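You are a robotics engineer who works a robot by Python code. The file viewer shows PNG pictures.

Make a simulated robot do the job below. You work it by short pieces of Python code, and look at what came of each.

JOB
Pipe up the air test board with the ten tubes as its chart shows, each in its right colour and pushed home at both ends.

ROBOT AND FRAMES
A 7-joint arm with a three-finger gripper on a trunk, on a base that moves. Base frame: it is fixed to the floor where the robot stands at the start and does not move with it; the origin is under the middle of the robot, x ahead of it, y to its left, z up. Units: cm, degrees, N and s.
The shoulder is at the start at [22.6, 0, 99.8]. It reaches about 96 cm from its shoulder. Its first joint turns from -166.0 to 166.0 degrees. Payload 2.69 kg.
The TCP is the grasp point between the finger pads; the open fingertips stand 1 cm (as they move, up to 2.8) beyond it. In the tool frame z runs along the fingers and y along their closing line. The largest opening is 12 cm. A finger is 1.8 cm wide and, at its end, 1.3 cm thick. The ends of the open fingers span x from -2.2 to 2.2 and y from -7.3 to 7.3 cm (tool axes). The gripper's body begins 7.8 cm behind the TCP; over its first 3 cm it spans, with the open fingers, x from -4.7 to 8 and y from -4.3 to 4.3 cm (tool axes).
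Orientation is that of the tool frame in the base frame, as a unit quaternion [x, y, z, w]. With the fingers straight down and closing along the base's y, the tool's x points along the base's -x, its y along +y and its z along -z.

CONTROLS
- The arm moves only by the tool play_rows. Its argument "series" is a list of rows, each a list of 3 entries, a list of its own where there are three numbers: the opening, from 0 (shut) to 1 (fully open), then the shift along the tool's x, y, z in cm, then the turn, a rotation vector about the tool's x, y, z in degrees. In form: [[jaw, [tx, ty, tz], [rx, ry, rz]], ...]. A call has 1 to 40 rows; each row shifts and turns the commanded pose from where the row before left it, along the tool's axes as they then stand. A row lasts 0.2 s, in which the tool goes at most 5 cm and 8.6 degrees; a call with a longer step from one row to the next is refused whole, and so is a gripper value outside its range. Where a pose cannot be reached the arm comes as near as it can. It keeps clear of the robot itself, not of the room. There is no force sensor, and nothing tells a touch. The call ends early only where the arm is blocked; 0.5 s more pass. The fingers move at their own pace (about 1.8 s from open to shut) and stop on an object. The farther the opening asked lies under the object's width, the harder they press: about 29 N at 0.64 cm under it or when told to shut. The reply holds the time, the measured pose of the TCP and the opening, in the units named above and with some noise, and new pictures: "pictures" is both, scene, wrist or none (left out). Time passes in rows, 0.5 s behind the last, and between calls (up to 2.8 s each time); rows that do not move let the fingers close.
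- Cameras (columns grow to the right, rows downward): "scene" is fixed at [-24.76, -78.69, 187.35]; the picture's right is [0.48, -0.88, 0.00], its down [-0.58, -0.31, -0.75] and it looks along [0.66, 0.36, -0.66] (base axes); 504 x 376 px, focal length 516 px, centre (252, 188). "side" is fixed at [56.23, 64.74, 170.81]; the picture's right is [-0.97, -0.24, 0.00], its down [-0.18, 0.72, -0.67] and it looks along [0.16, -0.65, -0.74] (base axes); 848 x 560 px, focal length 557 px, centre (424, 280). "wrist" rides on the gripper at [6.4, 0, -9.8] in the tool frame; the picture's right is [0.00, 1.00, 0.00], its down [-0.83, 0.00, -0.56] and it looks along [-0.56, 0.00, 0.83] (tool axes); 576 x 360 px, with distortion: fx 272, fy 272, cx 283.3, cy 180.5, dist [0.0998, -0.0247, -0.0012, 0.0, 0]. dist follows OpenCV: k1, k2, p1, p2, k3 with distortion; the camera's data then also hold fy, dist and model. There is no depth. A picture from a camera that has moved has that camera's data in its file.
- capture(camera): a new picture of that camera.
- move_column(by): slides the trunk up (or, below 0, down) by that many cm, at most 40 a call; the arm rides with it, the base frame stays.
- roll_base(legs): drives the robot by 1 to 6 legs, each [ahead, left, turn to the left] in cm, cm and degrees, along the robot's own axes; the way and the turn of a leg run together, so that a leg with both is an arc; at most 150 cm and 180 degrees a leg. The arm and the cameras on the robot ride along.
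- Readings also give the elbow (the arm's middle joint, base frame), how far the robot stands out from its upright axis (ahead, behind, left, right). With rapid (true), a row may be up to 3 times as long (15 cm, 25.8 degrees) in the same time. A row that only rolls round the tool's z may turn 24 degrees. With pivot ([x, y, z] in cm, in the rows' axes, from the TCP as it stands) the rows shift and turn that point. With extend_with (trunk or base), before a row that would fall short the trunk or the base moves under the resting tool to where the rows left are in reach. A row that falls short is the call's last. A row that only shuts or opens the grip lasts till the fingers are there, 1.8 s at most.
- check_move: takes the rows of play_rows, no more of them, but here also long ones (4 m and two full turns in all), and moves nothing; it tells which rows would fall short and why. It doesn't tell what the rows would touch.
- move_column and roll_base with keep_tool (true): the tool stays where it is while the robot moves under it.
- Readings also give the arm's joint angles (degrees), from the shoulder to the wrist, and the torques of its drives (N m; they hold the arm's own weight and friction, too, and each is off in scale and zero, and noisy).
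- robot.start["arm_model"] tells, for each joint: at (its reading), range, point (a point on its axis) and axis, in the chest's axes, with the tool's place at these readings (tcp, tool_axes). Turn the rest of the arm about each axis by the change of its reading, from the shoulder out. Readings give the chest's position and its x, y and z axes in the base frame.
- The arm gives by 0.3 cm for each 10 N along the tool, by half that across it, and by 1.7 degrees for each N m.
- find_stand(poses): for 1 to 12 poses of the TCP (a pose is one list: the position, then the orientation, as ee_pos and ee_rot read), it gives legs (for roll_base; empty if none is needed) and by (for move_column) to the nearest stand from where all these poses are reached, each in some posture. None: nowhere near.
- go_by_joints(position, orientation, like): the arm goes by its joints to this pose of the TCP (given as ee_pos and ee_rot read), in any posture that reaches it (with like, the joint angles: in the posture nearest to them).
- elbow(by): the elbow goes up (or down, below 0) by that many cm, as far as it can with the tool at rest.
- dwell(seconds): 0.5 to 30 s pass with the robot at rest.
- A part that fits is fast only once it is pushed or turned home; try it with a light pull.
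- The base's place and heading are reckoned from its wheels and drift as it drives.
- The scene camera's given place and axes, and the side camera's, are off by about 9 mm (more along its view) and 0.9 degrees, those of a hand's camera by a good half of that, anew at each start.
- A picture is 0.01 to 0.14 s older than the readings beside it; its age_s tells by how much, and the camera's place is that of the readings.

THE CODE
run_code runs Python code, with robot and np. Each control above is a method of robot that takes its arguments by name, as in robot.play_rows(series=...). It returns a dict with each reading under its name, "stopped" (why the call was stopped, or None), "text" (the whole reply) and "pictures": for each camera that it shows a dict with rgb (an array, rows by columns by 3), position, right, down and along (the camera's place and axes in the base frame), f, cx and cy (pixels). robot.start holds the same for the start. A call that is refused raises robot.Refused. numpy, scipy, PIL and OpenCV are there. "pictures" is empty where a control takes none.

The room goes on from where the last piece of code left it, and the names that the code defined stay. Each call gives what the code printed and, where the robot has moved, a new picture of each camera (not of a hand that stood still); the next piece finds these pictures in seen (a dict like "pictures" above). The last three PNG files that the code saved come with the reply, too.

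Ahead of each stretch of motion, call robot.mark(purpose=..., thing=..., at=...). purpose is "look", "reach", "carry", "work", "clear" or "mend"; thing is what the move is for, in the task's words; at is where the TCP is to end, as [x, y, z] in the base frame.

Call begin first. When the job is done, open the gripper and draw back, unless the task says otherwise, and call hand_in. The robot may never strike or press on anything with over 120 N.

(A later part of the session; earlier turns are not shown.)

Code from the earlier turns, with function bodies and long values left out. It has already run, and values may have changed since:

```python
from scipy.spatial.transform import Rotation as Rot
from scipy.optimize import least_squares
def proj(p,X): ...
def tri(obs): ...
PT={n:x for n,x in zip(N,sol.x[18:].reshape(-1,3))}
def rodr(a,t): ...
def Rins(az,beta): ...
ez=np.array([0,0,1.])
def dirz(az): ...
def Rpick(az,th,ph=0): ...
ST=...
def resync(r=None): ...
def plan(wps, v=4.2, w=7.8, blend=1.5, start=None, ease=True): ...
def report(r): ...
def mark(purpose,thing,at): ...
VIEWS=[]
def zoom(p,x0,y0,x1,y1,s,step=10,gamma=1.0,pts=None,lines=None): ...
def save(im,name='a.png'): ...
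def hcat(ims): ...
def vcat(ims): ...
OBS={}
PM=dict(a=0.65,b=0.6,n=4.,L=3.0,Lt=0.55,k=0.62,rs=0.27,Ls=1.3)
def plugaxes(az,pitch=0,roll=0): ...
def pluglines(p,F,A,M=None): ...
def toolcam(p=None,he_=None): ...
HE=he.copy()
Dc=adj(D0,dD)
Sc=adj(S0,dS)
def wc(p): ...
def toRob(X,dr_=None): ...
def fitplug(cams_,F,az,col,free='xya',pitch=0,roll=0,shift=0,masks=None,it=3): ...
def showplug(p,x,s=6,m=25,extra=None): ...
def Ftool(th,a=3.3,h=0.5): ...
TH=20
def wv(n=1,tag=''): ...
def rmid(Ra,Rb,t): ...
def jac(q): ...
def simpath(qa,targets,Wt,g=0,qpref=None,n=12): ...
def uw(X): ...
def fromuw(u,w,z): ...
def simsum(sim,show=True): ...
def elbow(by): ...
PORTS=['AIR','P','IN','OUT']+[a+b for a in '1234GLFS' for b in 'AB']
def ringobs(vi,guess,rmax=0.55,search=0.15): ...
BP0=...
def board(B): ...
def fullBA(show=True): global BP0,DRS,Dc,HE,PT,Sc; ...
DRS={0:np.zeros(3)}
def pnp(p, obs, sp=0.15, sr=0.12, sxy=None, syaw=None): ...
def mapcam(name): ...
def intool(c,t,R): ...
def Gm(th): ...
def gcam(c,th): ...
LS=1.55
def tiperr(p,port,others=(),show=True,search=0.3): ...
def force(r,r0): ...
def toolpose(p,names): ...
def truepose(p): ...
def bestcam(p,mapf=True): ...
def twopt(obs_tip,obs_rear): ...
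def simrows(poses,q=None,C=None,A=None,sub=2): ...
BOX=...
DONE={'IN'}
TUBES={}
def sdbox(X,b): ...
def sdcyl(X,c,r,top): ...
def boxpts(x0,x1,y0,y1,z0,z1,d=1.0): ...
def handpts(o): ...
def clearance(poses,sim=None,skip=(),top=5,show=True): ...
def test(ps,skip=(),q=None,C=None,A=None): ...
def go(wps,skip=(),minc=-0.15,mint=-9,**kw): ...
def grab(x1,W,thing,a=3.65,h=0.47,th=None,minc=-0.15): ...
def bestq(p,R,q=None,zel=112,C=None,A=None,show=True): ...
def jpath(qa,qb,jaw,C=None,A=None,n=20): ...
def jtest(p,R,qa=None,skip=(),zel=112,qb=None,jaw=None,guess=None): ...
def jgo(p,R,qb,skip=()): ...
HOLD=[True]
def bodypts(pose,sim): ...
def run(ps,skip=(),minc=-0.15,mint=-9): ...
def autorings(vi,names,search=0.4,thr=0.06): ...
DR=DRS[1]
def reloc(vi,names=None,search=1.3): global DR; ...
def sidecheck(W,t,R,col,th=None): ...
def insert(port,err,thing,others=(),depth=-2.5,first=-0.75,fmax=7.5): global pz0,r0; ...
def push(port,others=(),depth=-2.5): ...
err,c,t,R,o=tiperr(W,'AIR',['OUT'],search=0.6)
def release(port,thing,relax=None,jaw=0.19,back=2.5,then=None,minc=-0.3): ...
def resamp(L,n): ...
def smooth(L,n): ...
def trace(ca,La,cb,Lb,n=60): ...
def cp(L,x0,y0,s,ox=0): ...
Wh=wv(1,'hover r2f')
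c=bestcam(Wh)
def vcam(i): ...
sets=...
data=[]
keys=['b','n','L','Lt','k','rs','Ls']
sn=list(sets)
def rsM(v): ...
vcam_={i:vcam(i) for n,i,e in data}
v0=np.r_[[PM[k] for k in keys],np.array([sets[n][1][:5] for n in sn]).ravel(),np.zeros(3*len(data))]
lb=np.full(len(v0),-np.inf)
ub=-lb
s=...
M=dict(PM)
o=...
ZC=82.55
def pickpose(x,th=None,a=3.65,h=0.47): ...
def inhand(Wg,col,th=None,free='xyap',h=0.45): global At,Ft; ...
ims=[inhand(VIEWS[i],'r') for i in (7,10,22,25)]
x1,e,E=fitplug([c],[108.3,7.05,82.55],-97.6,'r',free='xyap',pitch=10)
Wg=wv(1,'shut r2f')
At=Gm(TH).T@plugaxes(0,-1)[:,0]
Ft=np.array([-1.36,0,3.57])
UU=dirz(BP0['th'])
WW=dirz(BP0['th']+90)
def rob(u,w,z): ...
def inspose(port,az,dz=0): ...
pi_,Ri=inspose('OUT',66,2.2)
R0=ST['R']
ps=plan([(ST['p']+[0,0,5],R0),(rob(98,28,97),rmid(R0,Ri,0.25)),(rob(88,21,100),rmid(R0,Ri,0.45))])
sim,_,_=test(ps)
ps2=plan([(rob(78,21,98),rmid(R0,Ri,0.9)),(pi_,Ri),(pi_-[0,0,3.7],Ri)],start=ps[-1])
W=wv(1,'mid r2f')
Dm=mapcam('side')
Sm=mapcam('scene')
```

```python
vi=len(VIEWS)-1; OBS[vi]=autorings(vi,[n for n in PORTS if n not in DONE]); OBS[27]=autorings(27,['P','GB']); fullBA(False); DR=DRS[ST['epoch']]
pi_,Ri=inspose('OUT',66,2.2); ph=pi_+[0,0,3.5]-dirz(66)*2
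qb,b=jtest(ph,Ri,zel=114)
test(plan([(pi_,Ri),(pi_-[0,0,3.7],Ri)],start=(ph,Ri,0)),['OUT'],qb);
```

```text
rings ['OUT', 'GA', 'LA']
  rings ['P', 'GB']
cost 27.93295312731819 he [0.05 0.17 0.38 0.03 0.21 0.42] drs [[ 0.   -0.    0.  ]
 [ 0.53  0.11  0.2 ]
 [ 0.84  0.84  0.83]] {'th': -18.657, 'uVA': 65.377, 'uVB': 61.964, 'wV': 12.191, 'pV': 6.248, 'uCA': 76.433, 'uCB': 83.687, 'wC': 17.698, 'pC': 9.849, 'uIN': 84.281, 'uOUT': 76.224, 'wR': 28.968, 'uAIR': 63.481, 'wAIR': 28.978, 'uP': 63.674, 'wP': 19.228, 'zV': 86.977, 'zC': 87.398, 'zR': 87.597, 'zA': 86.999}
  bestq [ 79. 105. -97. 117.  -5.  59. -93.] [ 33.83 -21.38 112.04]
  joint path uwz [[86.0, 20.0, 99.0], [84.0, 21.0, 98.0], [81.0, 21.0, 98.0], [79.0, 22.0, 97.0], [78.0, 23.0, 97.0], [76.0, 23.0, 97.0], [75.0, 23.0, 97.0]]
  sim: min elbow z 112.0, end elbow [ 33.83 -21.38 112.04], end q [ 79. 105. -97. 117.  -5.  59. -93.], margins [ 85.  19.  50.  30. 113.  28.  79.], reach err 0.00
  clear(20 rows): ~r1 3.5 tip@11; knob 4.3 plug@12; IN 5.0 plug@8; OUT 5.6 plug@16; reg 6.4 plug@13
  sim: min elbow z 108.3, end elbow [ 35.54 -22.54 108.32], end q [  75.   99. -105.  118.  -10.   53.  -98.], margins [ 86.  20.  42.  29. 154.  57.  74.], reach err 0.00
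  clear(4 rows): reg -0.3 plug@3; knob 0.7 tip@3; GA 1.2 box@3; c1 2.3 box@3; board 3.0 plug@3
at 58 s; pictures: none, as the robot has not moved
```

```python
def jgo(p,R,qb,skip=(),minc=1.0):
    ps,sim=jpath(np.array(ST['last']['joint angles']),qb,ST['jaw']); b=clearance(ps,sim,skip,show=False)
    bad=[k for k,v in b.items() if k[0]!='~' and v[0]<minc]
    if bad: raise RuntimeError('joint path refused by my own test %s'%bad)
    r=robot.go_by_joints(position=[float(v) for v in p],orientation=[float(v) for v in Rot.from_matrix(R).as_quat()],like=[float(v) for v in qb])
    ST['p'],ST['R'],ST['last']=np.array(p),R,r; report(r)
    if r['stopped']: print(r['text']); resync(r); raise RuntimeError('stopped')
    return r
def hoverlook(port,others,col,search=0.5):
    global W,err,c,t,R,o
    W=wv(1,'over '+port); err,c,t,R,o=tiperr(W,port,others,search=search); OBS[len(VIEWS)-1]=o
    try: im,F2=sidecheck(W,t,R,col)
    except Exception as e: print(e); im=np.zeros((5,5,3),np.uint8)
    save(hcat([zoom(W,250,110,320,220,6,gamma=.6,pts=proj(c,[PT[port]])),im]),'a.png')
mark('carry','red tube',pi_-[0,0,3.7])
r=jgo(ph,Ri,qb); r=go([(pi_,Ri)],v=2.5)
hoverlook('OUT',[],'r')
```

```text
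t 59.7 pos [78.6  -2.49 97.2 ] err [-0.03 -0.07 -0.09] rot err [ 0.14  0.01 -0.13] open 1.3 stopped None
  q [79.1, 101.3, -94.3, 116.8, -8.4, 59.8, -89.4] elbow [33.13, -21.74, 110.04] chest z 103.13
  sim: min elbow z 108.4, end elbow [ 34.63 -22.32 108.38], end q [ 77.  99. -98. 119. -11.  55. -91.], margins [ 85.  23.  49.  28. 153.  56.  81.], reach err 0.00
  clear(4 rows): knob 2.2 tip@3; OUT 2.2 plug@3; ~r1 2.9 tip@2; reg 3.4 plug@3; GA 4.8 box@3
t 61.0 pos [79.39 -0.7  93.66] err [-0.06 -0.11 -0.13] rot err [0.16 0.03 0.01] open 1.3 stopped None
  q [77.0, 99.7, -98.4, 118.6, -10.1, 55.4, -91.6] elbow [34.6, -22.38, 108.47] chest z 102.93
  view 31 over OUT cam-cmd [-0.11 -0.36 -0.22] [ 0.24 -0.03 -0.03]
  ring OUT [283.14 195.03] 0.007
  pnp [-0.06  0.09  0.03  0.02  0.01  0.01] 0.02 tip-port (u,w,z) [-0.08 -0.3   2.03] axis [-0.  0. -1.]
  wrist+side [-1.53 -0.01  3.82] 2.3 0.94 vs [-1.36  0.    3.57]
at 61 s; pictures: scene, wrist, side, a.png
```

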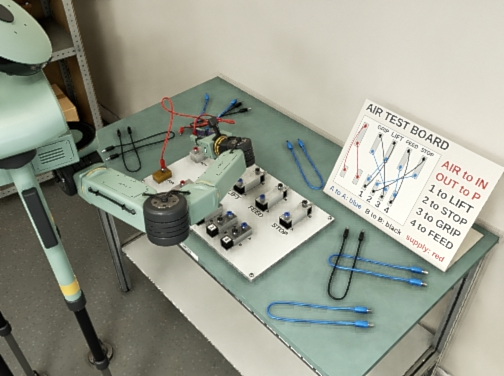

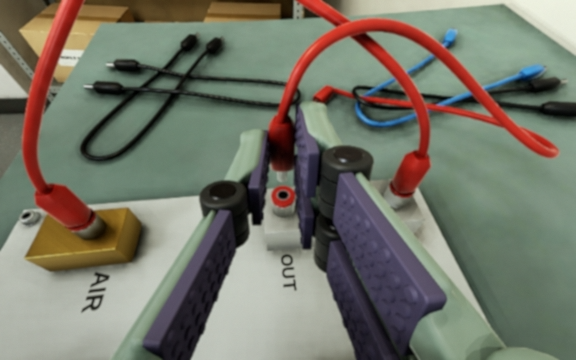

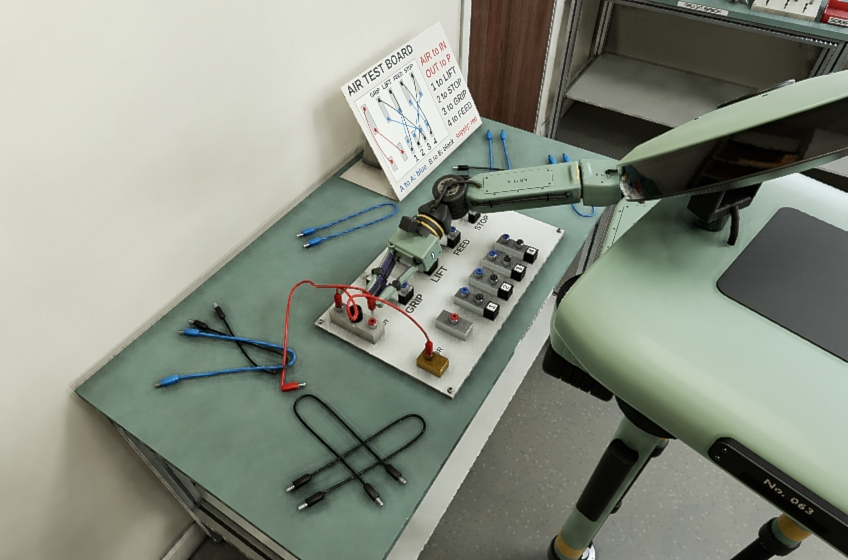

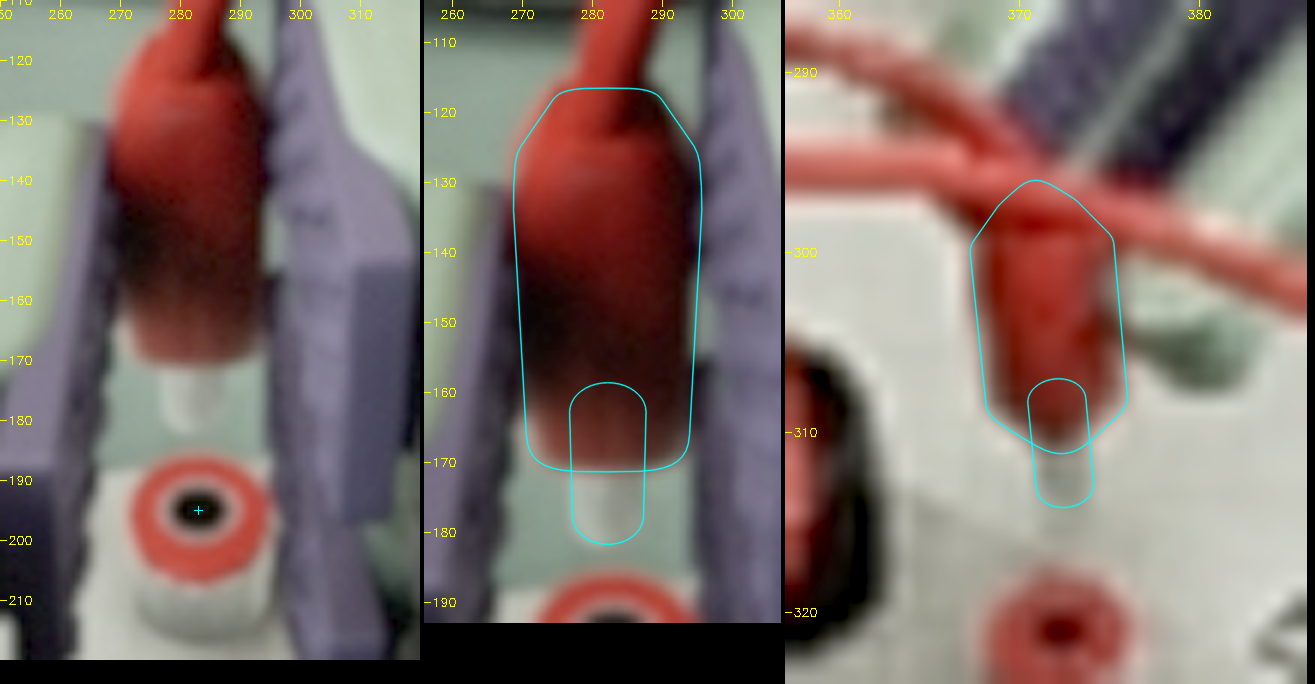

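```python
def showhome(Wp,port):
    Dm=mapcam('side'); u=proj(Dm,PT[port])[0]
    save(hcat([zoom(Wp,250,110,320,200,7,gamma=.55),zoom(VIEWS[16],250,110,320,200,7,gamma=.6),zoom(Dm,u[0]-20,u[1]-25,u[0]+20,u[1]+15,15,gamma=.8)]),'a.png')
Wp=insert('OUT',err,'red tube',depth=-2.3); showhome(Wp,'OUT')
Dm=mapcam('side'); save(hcat([zoom(Dm,160,260,400,420,5,step=20),zoom(Wp,290,40,420,130,5)]),'b.png')
```

```text
entered: F [ 0.87  1.57 -4.72] err [-0.1   0.    0.08] open 1.3
  pushed: F [  0.34   2.56 -20.13] err [-0.09 -0.02  0.64] open 1.3
  view 32 home OUT cam-cmd [-0.2  -0.37  0.45] [ 1.03 -0.66 -0.03]
at 64 s; pictures: scene, wrist, side, a.png, b.png
```

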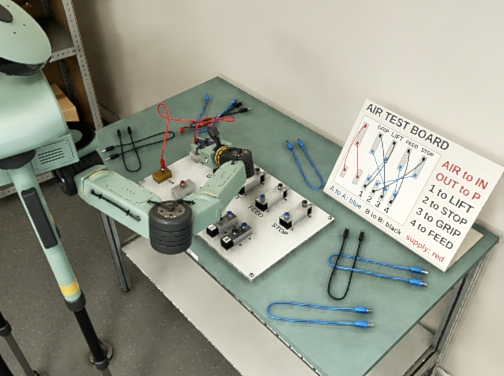

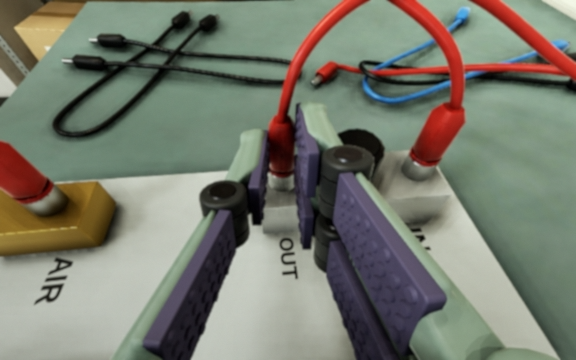

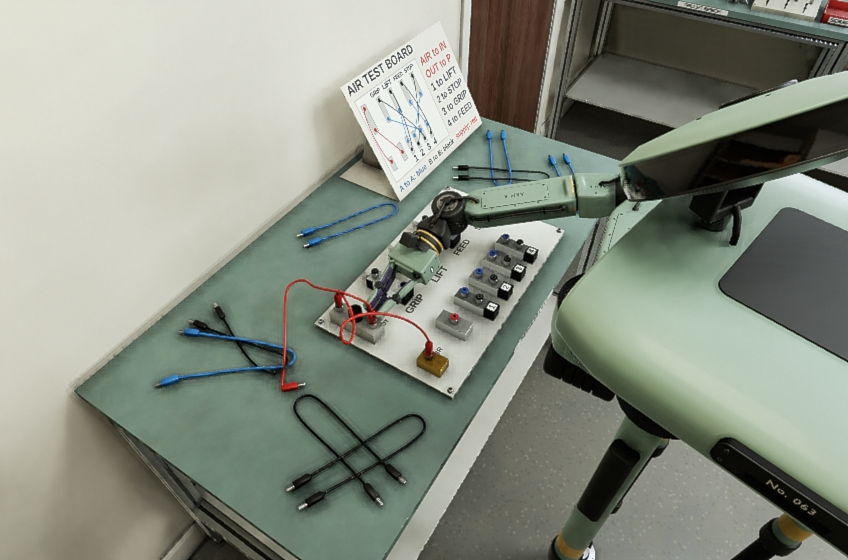

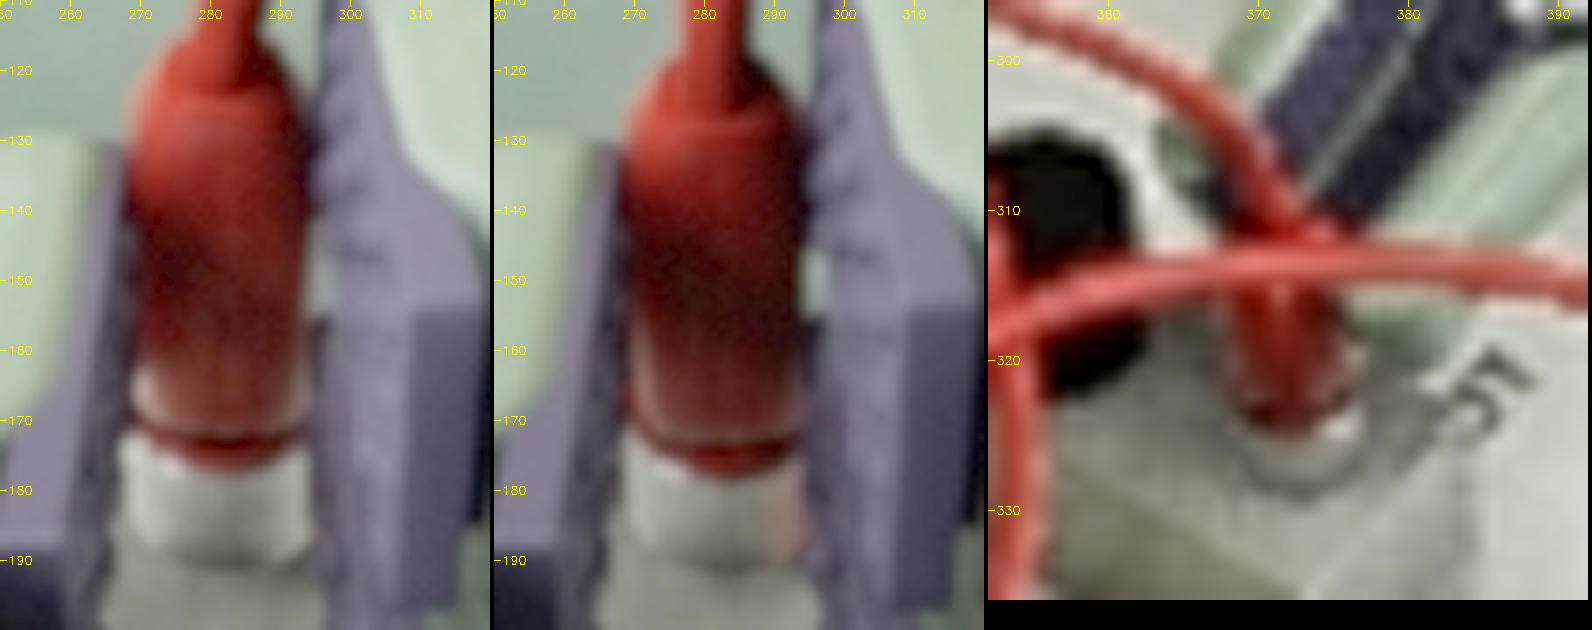

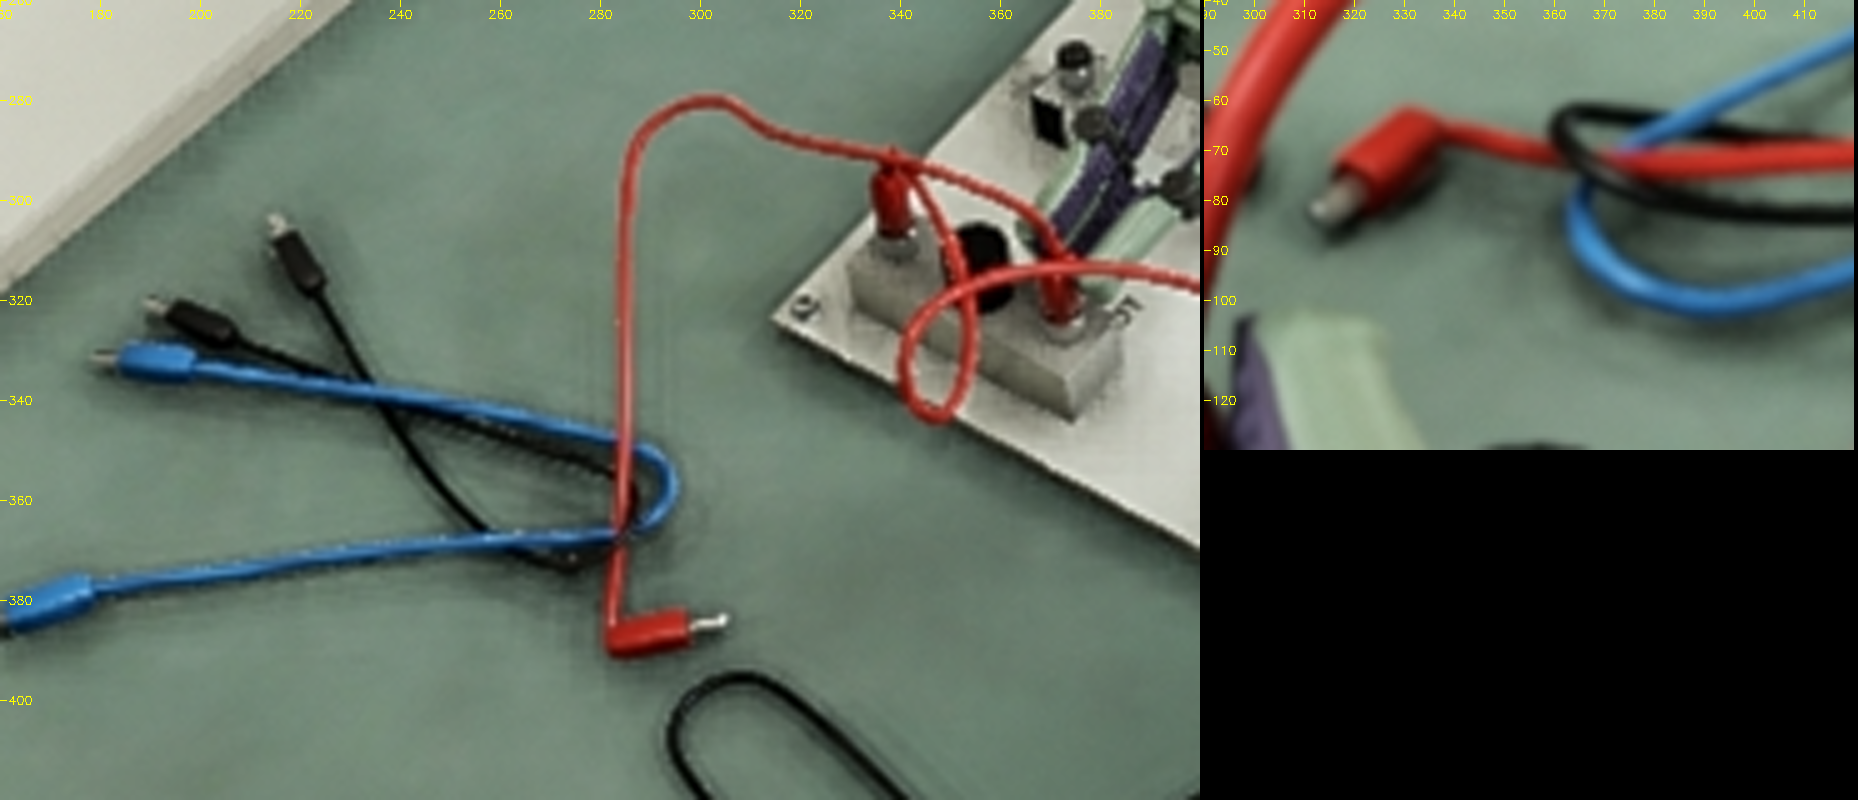

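```python
c=bestcam(Wp)
x=twopt([(c,np.array([313.5,82.5])),(Dm,np.array([305.,384]))],[(c,np.array([334,65.])),(Dm,np.array([282,387.]))]); print(x)
x,e,E=fitplug([c,Dm],x[:3],x[3],'r',free='xyzap',pitch=x[4],shift=2); print(x,e,uw(x[:3]))
save(hcat([showplug(c,x,9,10),showplug(Dm,x,12,10)]),'b.png')
xs=x.copy(); xs[4]=0; xs[2]=ZC; pp,Rp=pickpose(xs)
r=release('OUT','red tube',relax=-1.75,then=[(rob(77,19,101),rmid(ST['R'],Rp,0.15))])
W=wv(1,'after OUT'); Dm=mapcam('side'); Sm=mapcam('scene')
save(hcat([zoom(Dm,260,260,460,400,5,step=20),zoom(Sm,140,80,260,190,7,step=20)]),'a.png')
```

```text
len 4.04 [0.8 0.4] [0.9 0.5]
[  92.11   16.85   82.62 -154.      3.24    0.  ]
[  92.17   16.8    82.7  -148.     -3.54    0.  ] 0.7869415887492711 [82.   45.33 82.7 ]
  relax to -1.75
  sim: min elbow z 106.3, end elbow [ 33.36 -19.98 116.1 ], end q [ 80. 111. -89. 110. -12.  67. -78.], margins [ 84.  12.  45.  29. 150.  48.  79.], reach err 0.00
  clear(8 rows): knob 0.1 tip@1; reg 0.6 tip@0; GA 1.0 box@0; c1 2.2 box@1; LA 3.8 box@2
t 66.0 pos [ 78.18  -7.52 101.02] err [ 0.09 -0.01  0.02] rot err [0.08 0.04 0.03] open 2.33 stopped None
  q [80.2, 109.4, -87.5, 110.1, -14.1, 67.4, -76.2] elbow [33.57, -20.27, 115.01] chest z 102.98
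  view 33 after OUT cam-cmd [-0.14 -0.36 -0.2 ] [ 0.06 -0.01 -0.05]
at 66 s; pictures: scene, wrist, side, b.png, a.png
```

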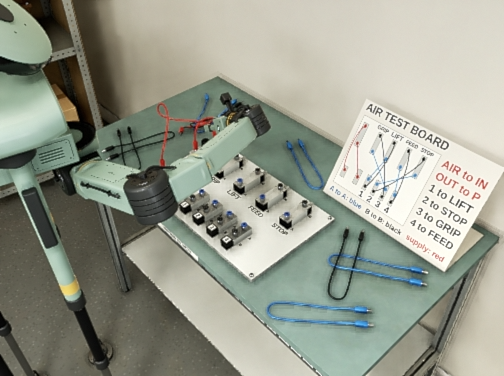

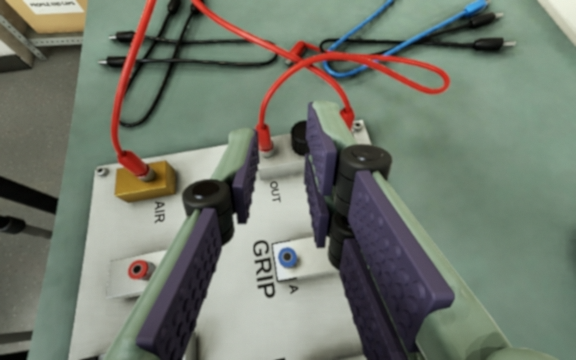

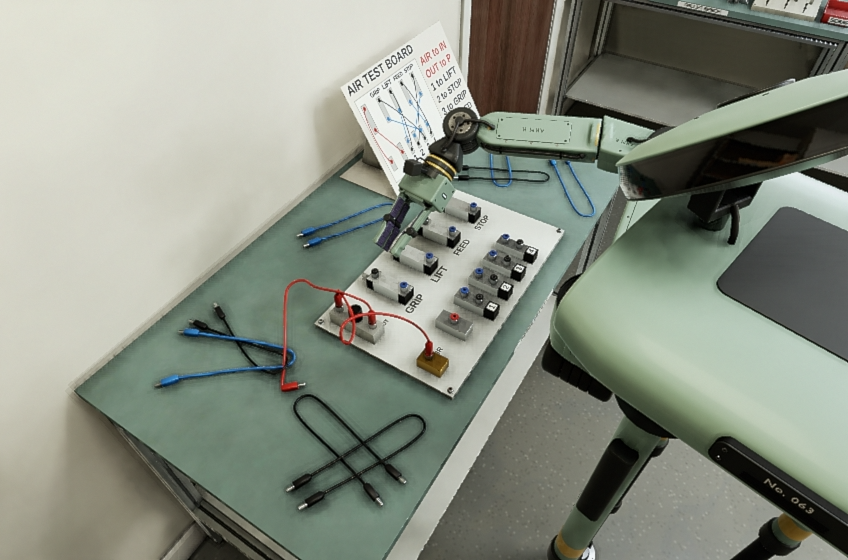

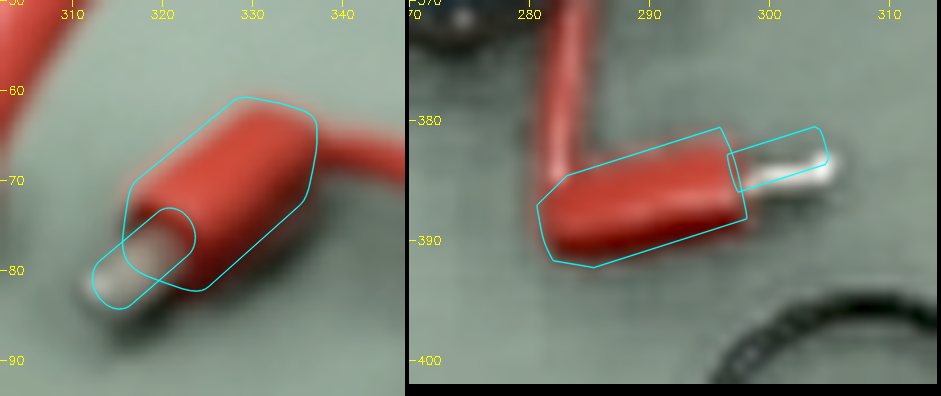

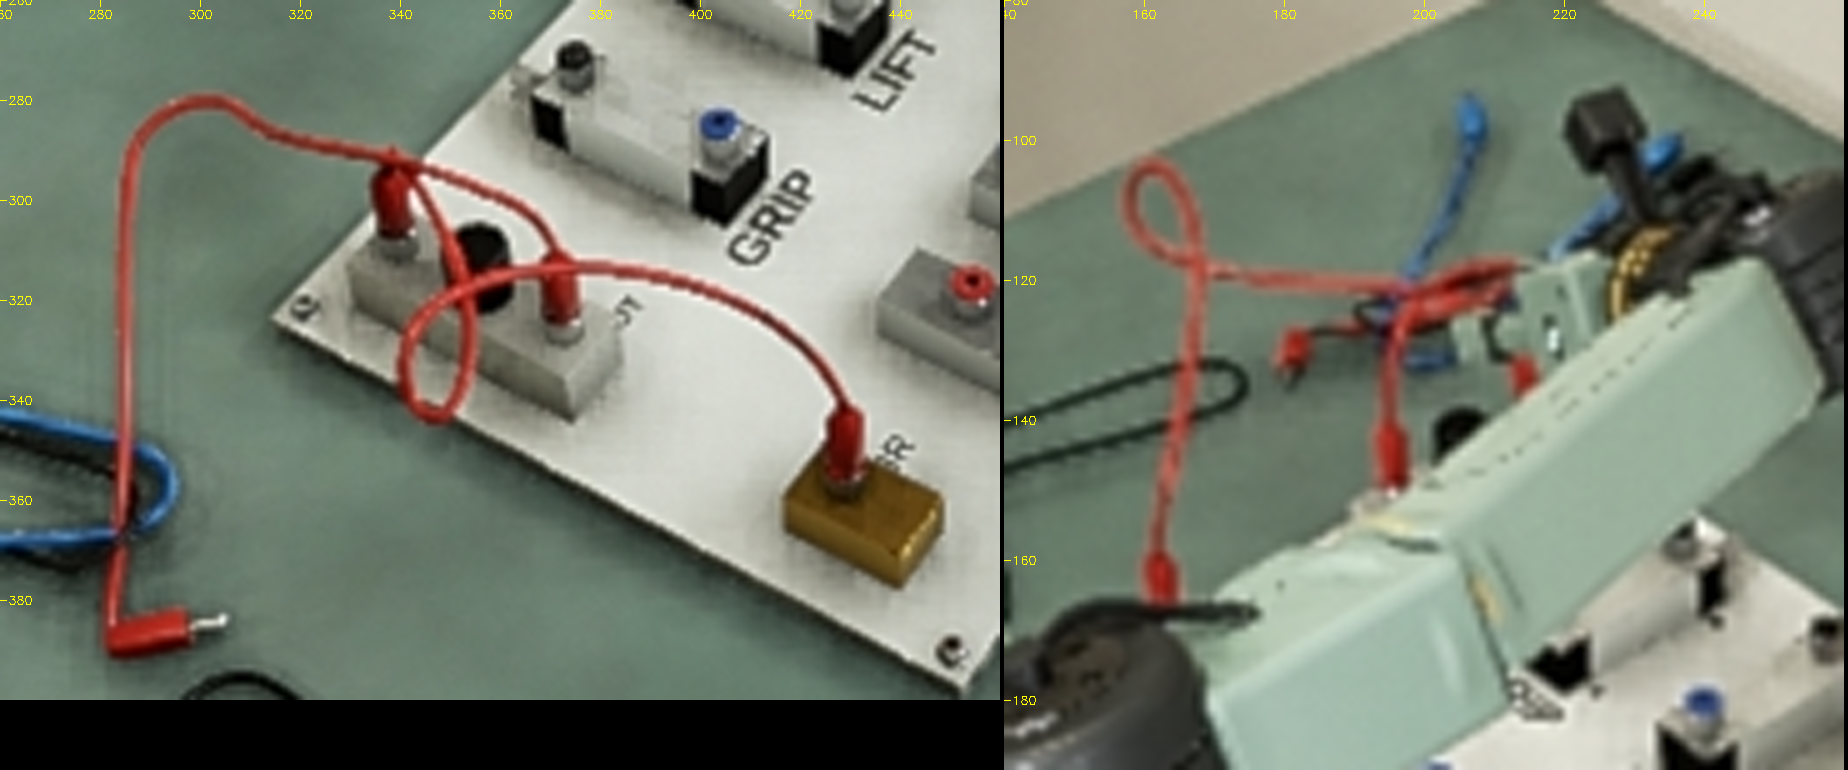

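```python
TUBES['r1']=trace(Dc,cp([(845,405),(815,350),(740,300),(640,270),(550,268),(450,298),(405,360),(437,418),(470,350),(462,270),(430,200),(395,152),(390,175)],260,260,5),
 Sc,cp([(1160,550),(1175,450),(1192,330),(1198,250),(1185,195),(1152,162),(1128,205),(1160,255),(1230,275),(1330,283),(1420,290),(1490,320),(1520,358)],140,80,7,1004))
cw=bestcam(W)
TUBES['r2']=trace(Dc,cp([(558,255),(530,215),(470,185),(400,160),(290,135),(220,102),(150,120),(128,200),(126,400),(116,620)],260,260,5),
 cw,[(262,124),(264,102),(280,79),(305,62),(345,56),(400,61),(440,71),(447,82),(430,90),(405,80),(370,62),(335,53),(305,45)])
xs=np.array([92.15,16.85,ZC,-154,0,0]); pp,Rp=pickpose(xs); R0=ST['R']
ps=plan([(rob(90,24,102),rmid(R0,Rp,0.4),0.22),(rob(88,42,97),rmid(R0,Rp,0.9)),(pp+[0,0,3],Rp)]); sim,_,_=test(ps); test(plan([(pp,Rp)],start=ps[-1]),q=sim[-1][0]); print([s[0].round(0) for s in sim[::2]])
```

```text
len 42.6 mean gap 0.1 [[64.0, 29.0, 91.0], [65.0, 30.0, 94.0], [68.0, 31.0, 97.0], [70.0, 33.0, 99.0], [72.0, 36.0, 100.0], [73.0, 40.0, 101.0], [72.0, 41.0, 98.0], [73.0, 38.0, 96.0], [76.0, 35.0, 96.0], [79.0, 32.0, 95.0], [82.0, 30.0, 94.0], [84.0, 29.0, 91.0]]
len 43.9 mean gap 0.13 [[76.0, 29.0, 91.0], [78.0, 30.0, 94.0], [82.0, 31.0, 95.0], [86.0, 31.0, 94.0], [90.0, 31.0, 93.0], [93.0, 31.0, 91.0], [95.0, 32.0, 88.0], [94.0, 34.0, 86.0], [91.0, 37.0, 86.0], [89.0, 40.0, 85.0], [86.0, 43.0, 84.0], [84.0, 46.0, 83.0]]
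  sim: min elbow z 114.1, end elbow [ 73.76  -3.21 114.07], end q [   1.  109. -101.   82.  -62.  101.   21.], margins [ 86.   2.  46.  38. 102.  13. 100.], reach err 0.00
  clear(14 rows): ~r2 1.8 tip@13; table 3.1 tip@13; ~r1 5.9 tip@6; IN 7.0 tip@7; board 10.0 tip@12
  sim: min elbow z 112.7, end elbow [ 74.15  -3.35 112.7 ], end q [   0.  107. -103.   83.  -64.   99.   21.], margins [164.  17.  44.  64. 100.  16. 151.], reach err 0.00
  clear(1 rows): ~r2 -0.1 tip@0; table 0.1 tip@0; board 9.5 tip@0; ~r1 9.9 forearm@0; reg 12.7 tip@0
[array([ 78., 111., -87., 109., -16.,  67., -72.]), array([ 65., 118., -89., 101., -25.,  67., -57.]), array([ 50., 121., -91.,  90., -36.,  74., -40.]), array([ 37., 122., -91.,  90., -48.,  81., -19.]), array([ 21., 118., -93.,  85., -56.,  93.,  -1.]), array([  7., 114., -96.,  80., -61., 102.,  12.]), array([   2.,  110., -100.,   82.,  -62.,  101.,   20.])]
at 66 s; pictures: none, as the robot has not moved
```

```python
mark('reach','red tube',pp)
r=run(ps); Wh=wv(1,'hover r2n'); c=bestcam(Wh)
x1,e,E=fitplug([c],xs[:3],xs[3],'r',shift=14); print(x1,e)
x2,e,E=fitplug([c],x1[:3],x1[3],'r',free='xyap'); print(x2,e)
save(zoom(Wh,150,0,500,200,4,step=20,gamma=.7,lines=pluglines(c,x2[:3],plugaxes(*x2[3:]))),'a.png')
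save(zoom(VIEWS[33],280,10,400,90,10,gamma=.7),'b.png')
```

```text
sim: min elbow z 114.1, end elbow [ 73.76  -3.21 114.07], end q [   1.  109. -101.   82.  -62.  101.   21.], margins [ 86.   2.  46.  38. 102.  13. 100.], reach err 0.00
  clear(14 rows): ~r2 1.8 tip@13; table 3.1 tip@13; ~r1 5.9 tip@6; IN 7.0 tip@7; board 10.0 tip@12
t 69.3 pos [93.89 16.71 88.32] err [ 0.06 -0.06 -0.1 ] rot err [ 0.02 -0.05  0.16] open 2.64 stopped None
  q [0.1, 110.2, -102.5, 81.8, -61.1, 100.0, 20.1] elbow [73.61, -2.95, 114.57] chest z 102.94
  view 34 hover r2n cam-cmd [-0.02 -0.09  0.09] [-0.05 -0.08  0.15]
[  92.02   16.82   82.55 -154.01    0.      0.  ] 0.6692746646199867
[  92.02   16.83   82.55 -154.03    0.72    0.  ] 0.6666488604774032
at 69 s; pictures: scene, wrist, side, a.png, b.png
```

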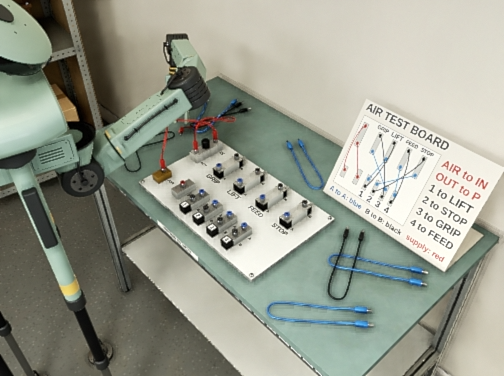

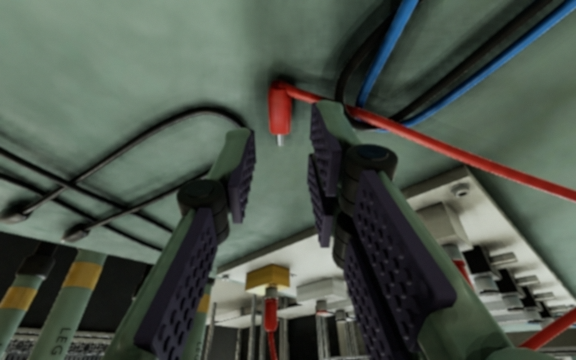

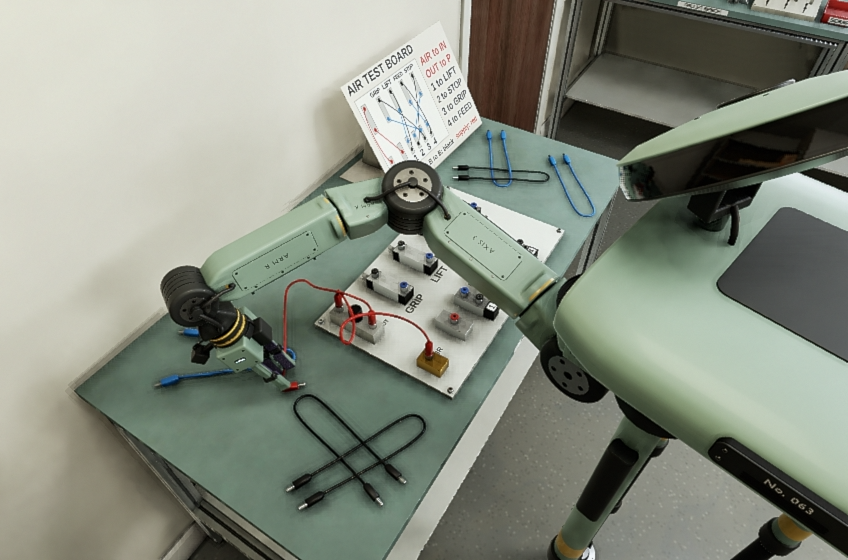

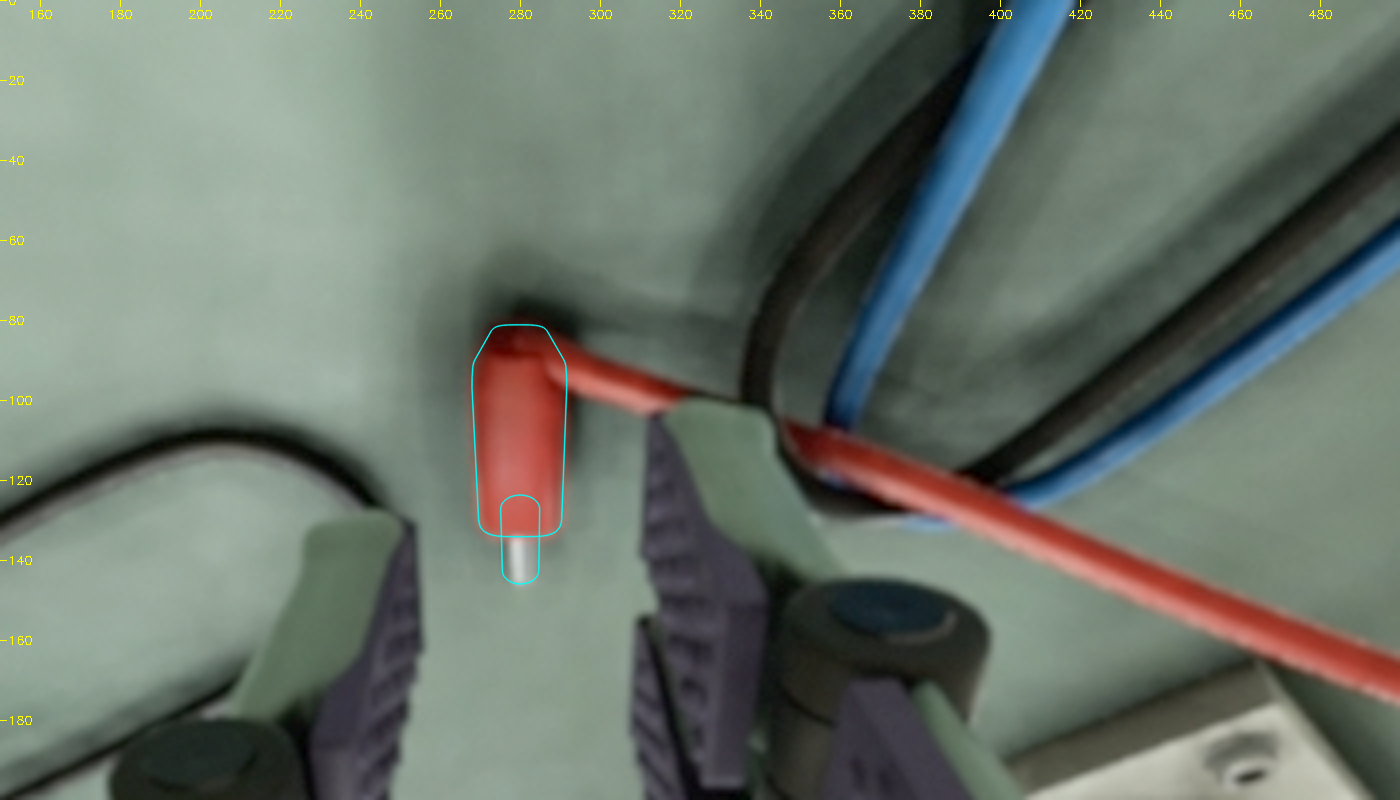

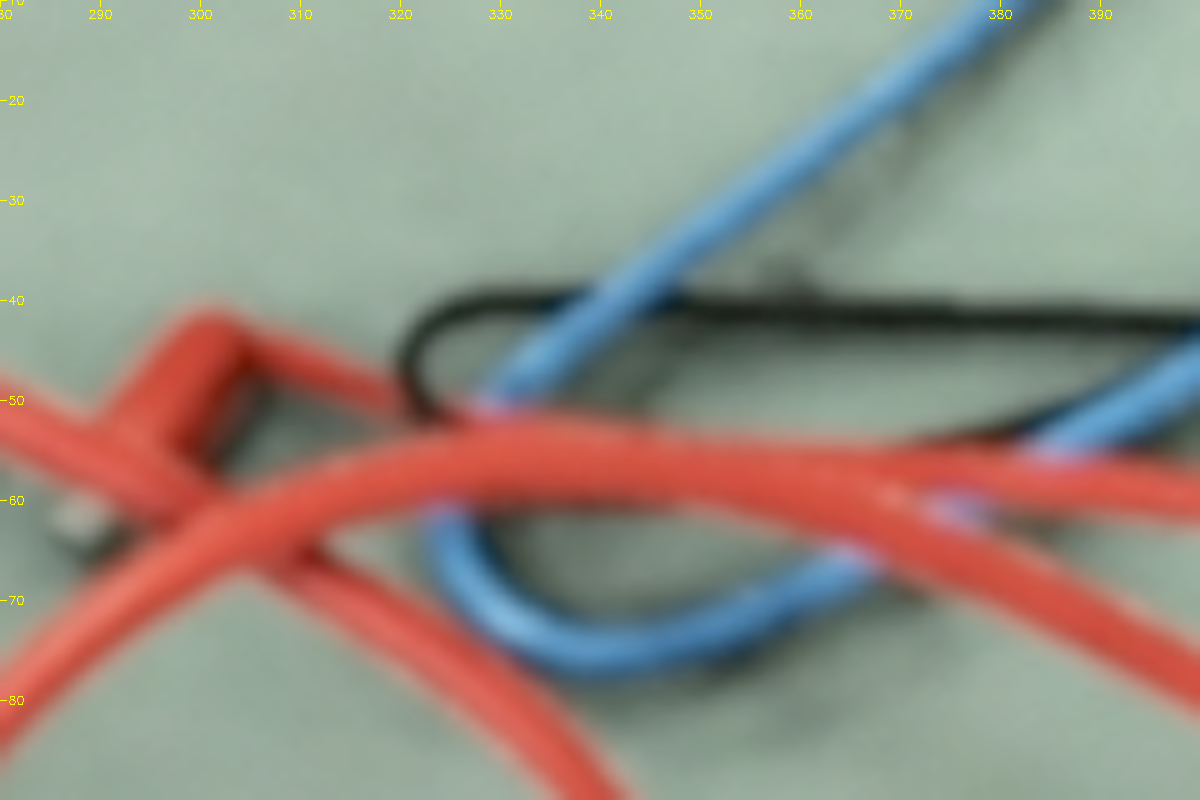

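```python
Dm=mapcam('side')
def onray(ca,uv,cb,Lb):
    B=smooth(Lb,300); best=min(((sum(tri([(ca,np.array(uv)),(cb,b)])[1]),i) for i,b in enumerate(B))); return tri([(ca,np.array(uv)),(cb,B[best[1]])])[0],best[0]
Ls_=[(282.5,385),(284,365),(284.6,340),(285,310),(286,292)]
for uv in ((300,96),(370,116),(420,136.5),(460,152),(500,169),(560,194)):
    X,e=onray(c,uv,Dm,Ls_); print(uv,X,uw(X),round(e,1))
save(zoom(Dm,240,260,340,400,7),'a.png')
```

```text
(300, 96) [94.82 17.01 83.02] [84.44 46.37 83.02] 0.1
(370, 116) [95.89 13.46 83.93] [86.59 43.35 83.93] 0.2
(420, 136.5) [96.57 11.14 85.06] [87.97 41.36 85.06] 0.2
(460, 152) [97.1   9.43 85.89] [89.01 39.91 85.89] 0.3
(500, 169) [97.56  7.9  86.76] [89.94 38.61 86.76] 0.4
(560, 194) [98.2   5.74 87.94] [91.24 36.76 87.94] 0.4
at 69 s; pictures: a.png
```

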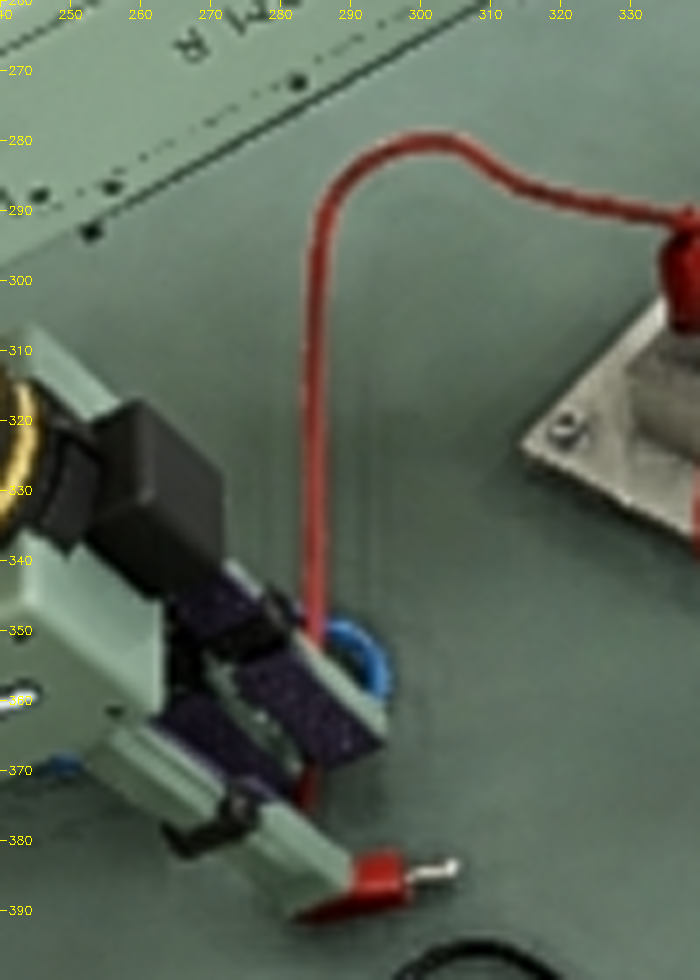

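```python
Rg=Rpick(107-DR[2],0); pg=toRob([97.1,9.4,87.15])
mark('mend','red tube',pg)
r=go([(ST['p']+[1,-1,4],rmid(ST['R'],Rg,0.3)),(pg+[0,0,5],Rg),(pg,Rg)],v=3.5)
W=wv(1,'at red tube')
save(zoom(W,180,0,400,260,4,gamma=.7),'a.png')
```

```text
sim: min elbow z 111.9, end elbow [ 67.09 -13.01 111.93], end q [ 20. 105. -92.  95. -76.  87. 115.], margins [144.  12.  45.  52.  88.  15.  57.], reach err 0.00
  clear(16 rows): ~r2 0.9 tip@15; table 2.5 tip@15; board 3.2 tip@15; reg 6.4 tip@15; ~r1 6.9 body@15
t 73.0 pos [96.33  8.19 87.24] err [-0.05  0.01  0.09] rot err [-0.18  0.14  0.18] open 2.64 stopped None
  q [19.8, 106.6, -94.1, 94.6, -73.9, 85.0, 114.8] elbow [67.09, -12.89, 113.05] chest z 103.15
  view 35 at red tube cam-cmd [-0.1   0.03  0.19] [-0.34  0.23  0.05]
at 73 s; pictures: scene, wrist, side, a.png
```

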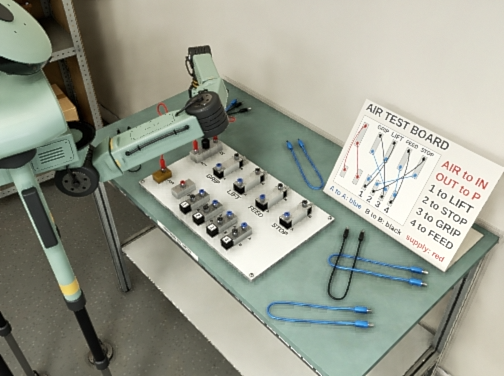

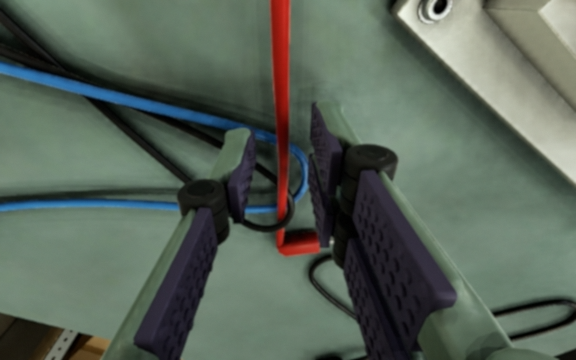

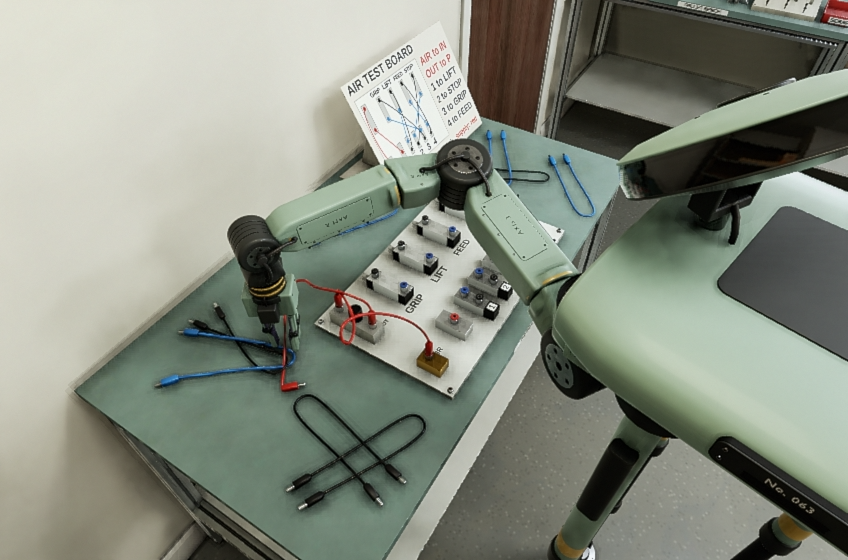

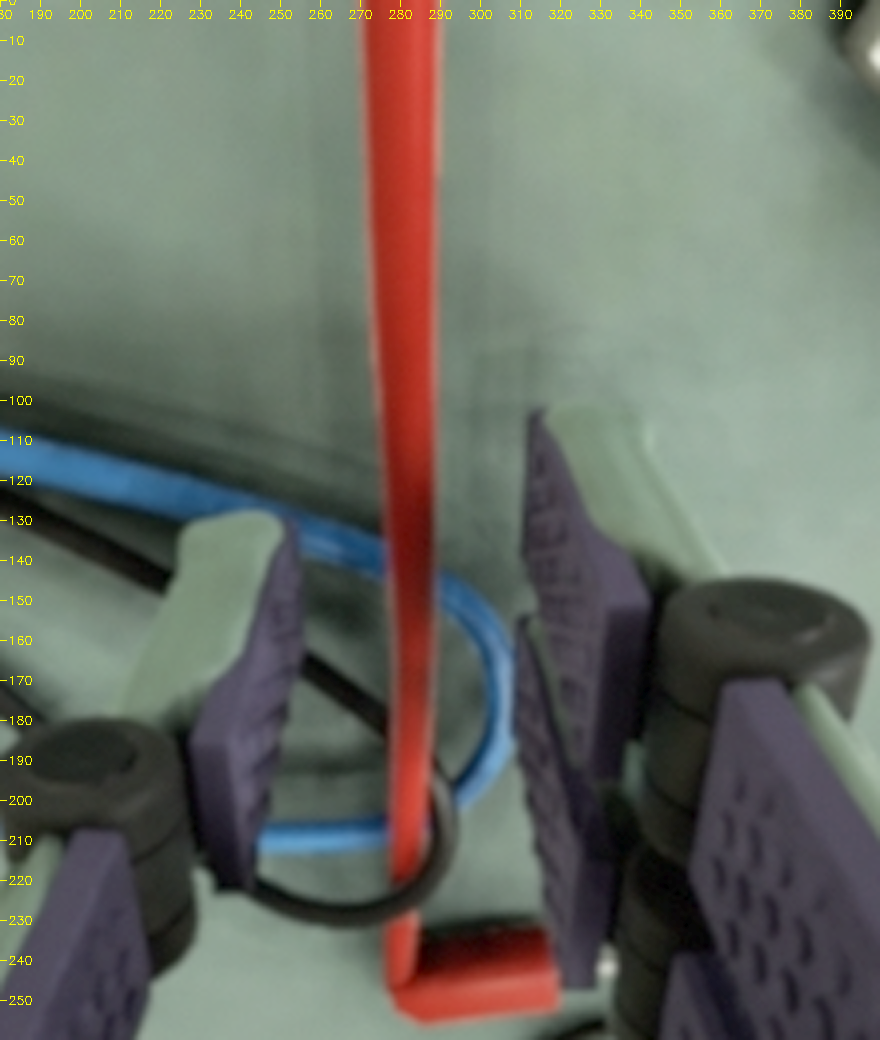

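```python
pe=pg+dirz(-62)*13+[0,0,0.3]
mark('mend','red tube',pe)
ps=[(ST['p'],ST['R'],0.0)]+plan([(pg+dirz(-70)*6+[0,0,-0.3],Rg),(pe,rodr(ez,np.radians(8))@Rg)],start=(ST['p'],ST['R'],0.0),v=1.3)
r=run(ps); W=wv(1,'drawn red'); Dm=mapcam('side')
save(hcat([zoom(W,130,60,430,360,3,step=20,gamma=.7),zoom(Dm,160,240,400,410,4,step=20)]),'a.png')
```

```text
sim: min elbow z 110.7, end elbow [ 67.65 -13.07 110.74], end q [ 19. 103. -95.  74. -77.  89.  87.], margins [142.  18.  52.  52.  87.  26.  57.], reach err 0.00
  clear(13 rows): ~r2 -0.8 knuckle@8; table 2.2 tip@4; board 2.6 tip@3; reg 5.7 knuckle@4; IN 6.7 body@3
t 76.7 pos [102.52  -3.15  87.58] err [0.03 0.15 0.13] rot err [-0.28 -0.23 -0.19] open 0.36 stopped None
  q [19.2, 103.6, -95.8, 73.6, -75.6, 88.4, 87.1] elbow [67.65, -12.72, 111.12] chest z 103.15
  view 36 drawn red cam-cmd [-0.12  0.08  0.24] [-0.28  0.01 -0.17]
at 77 s; pictures: scene, wrist, side, a.png
```

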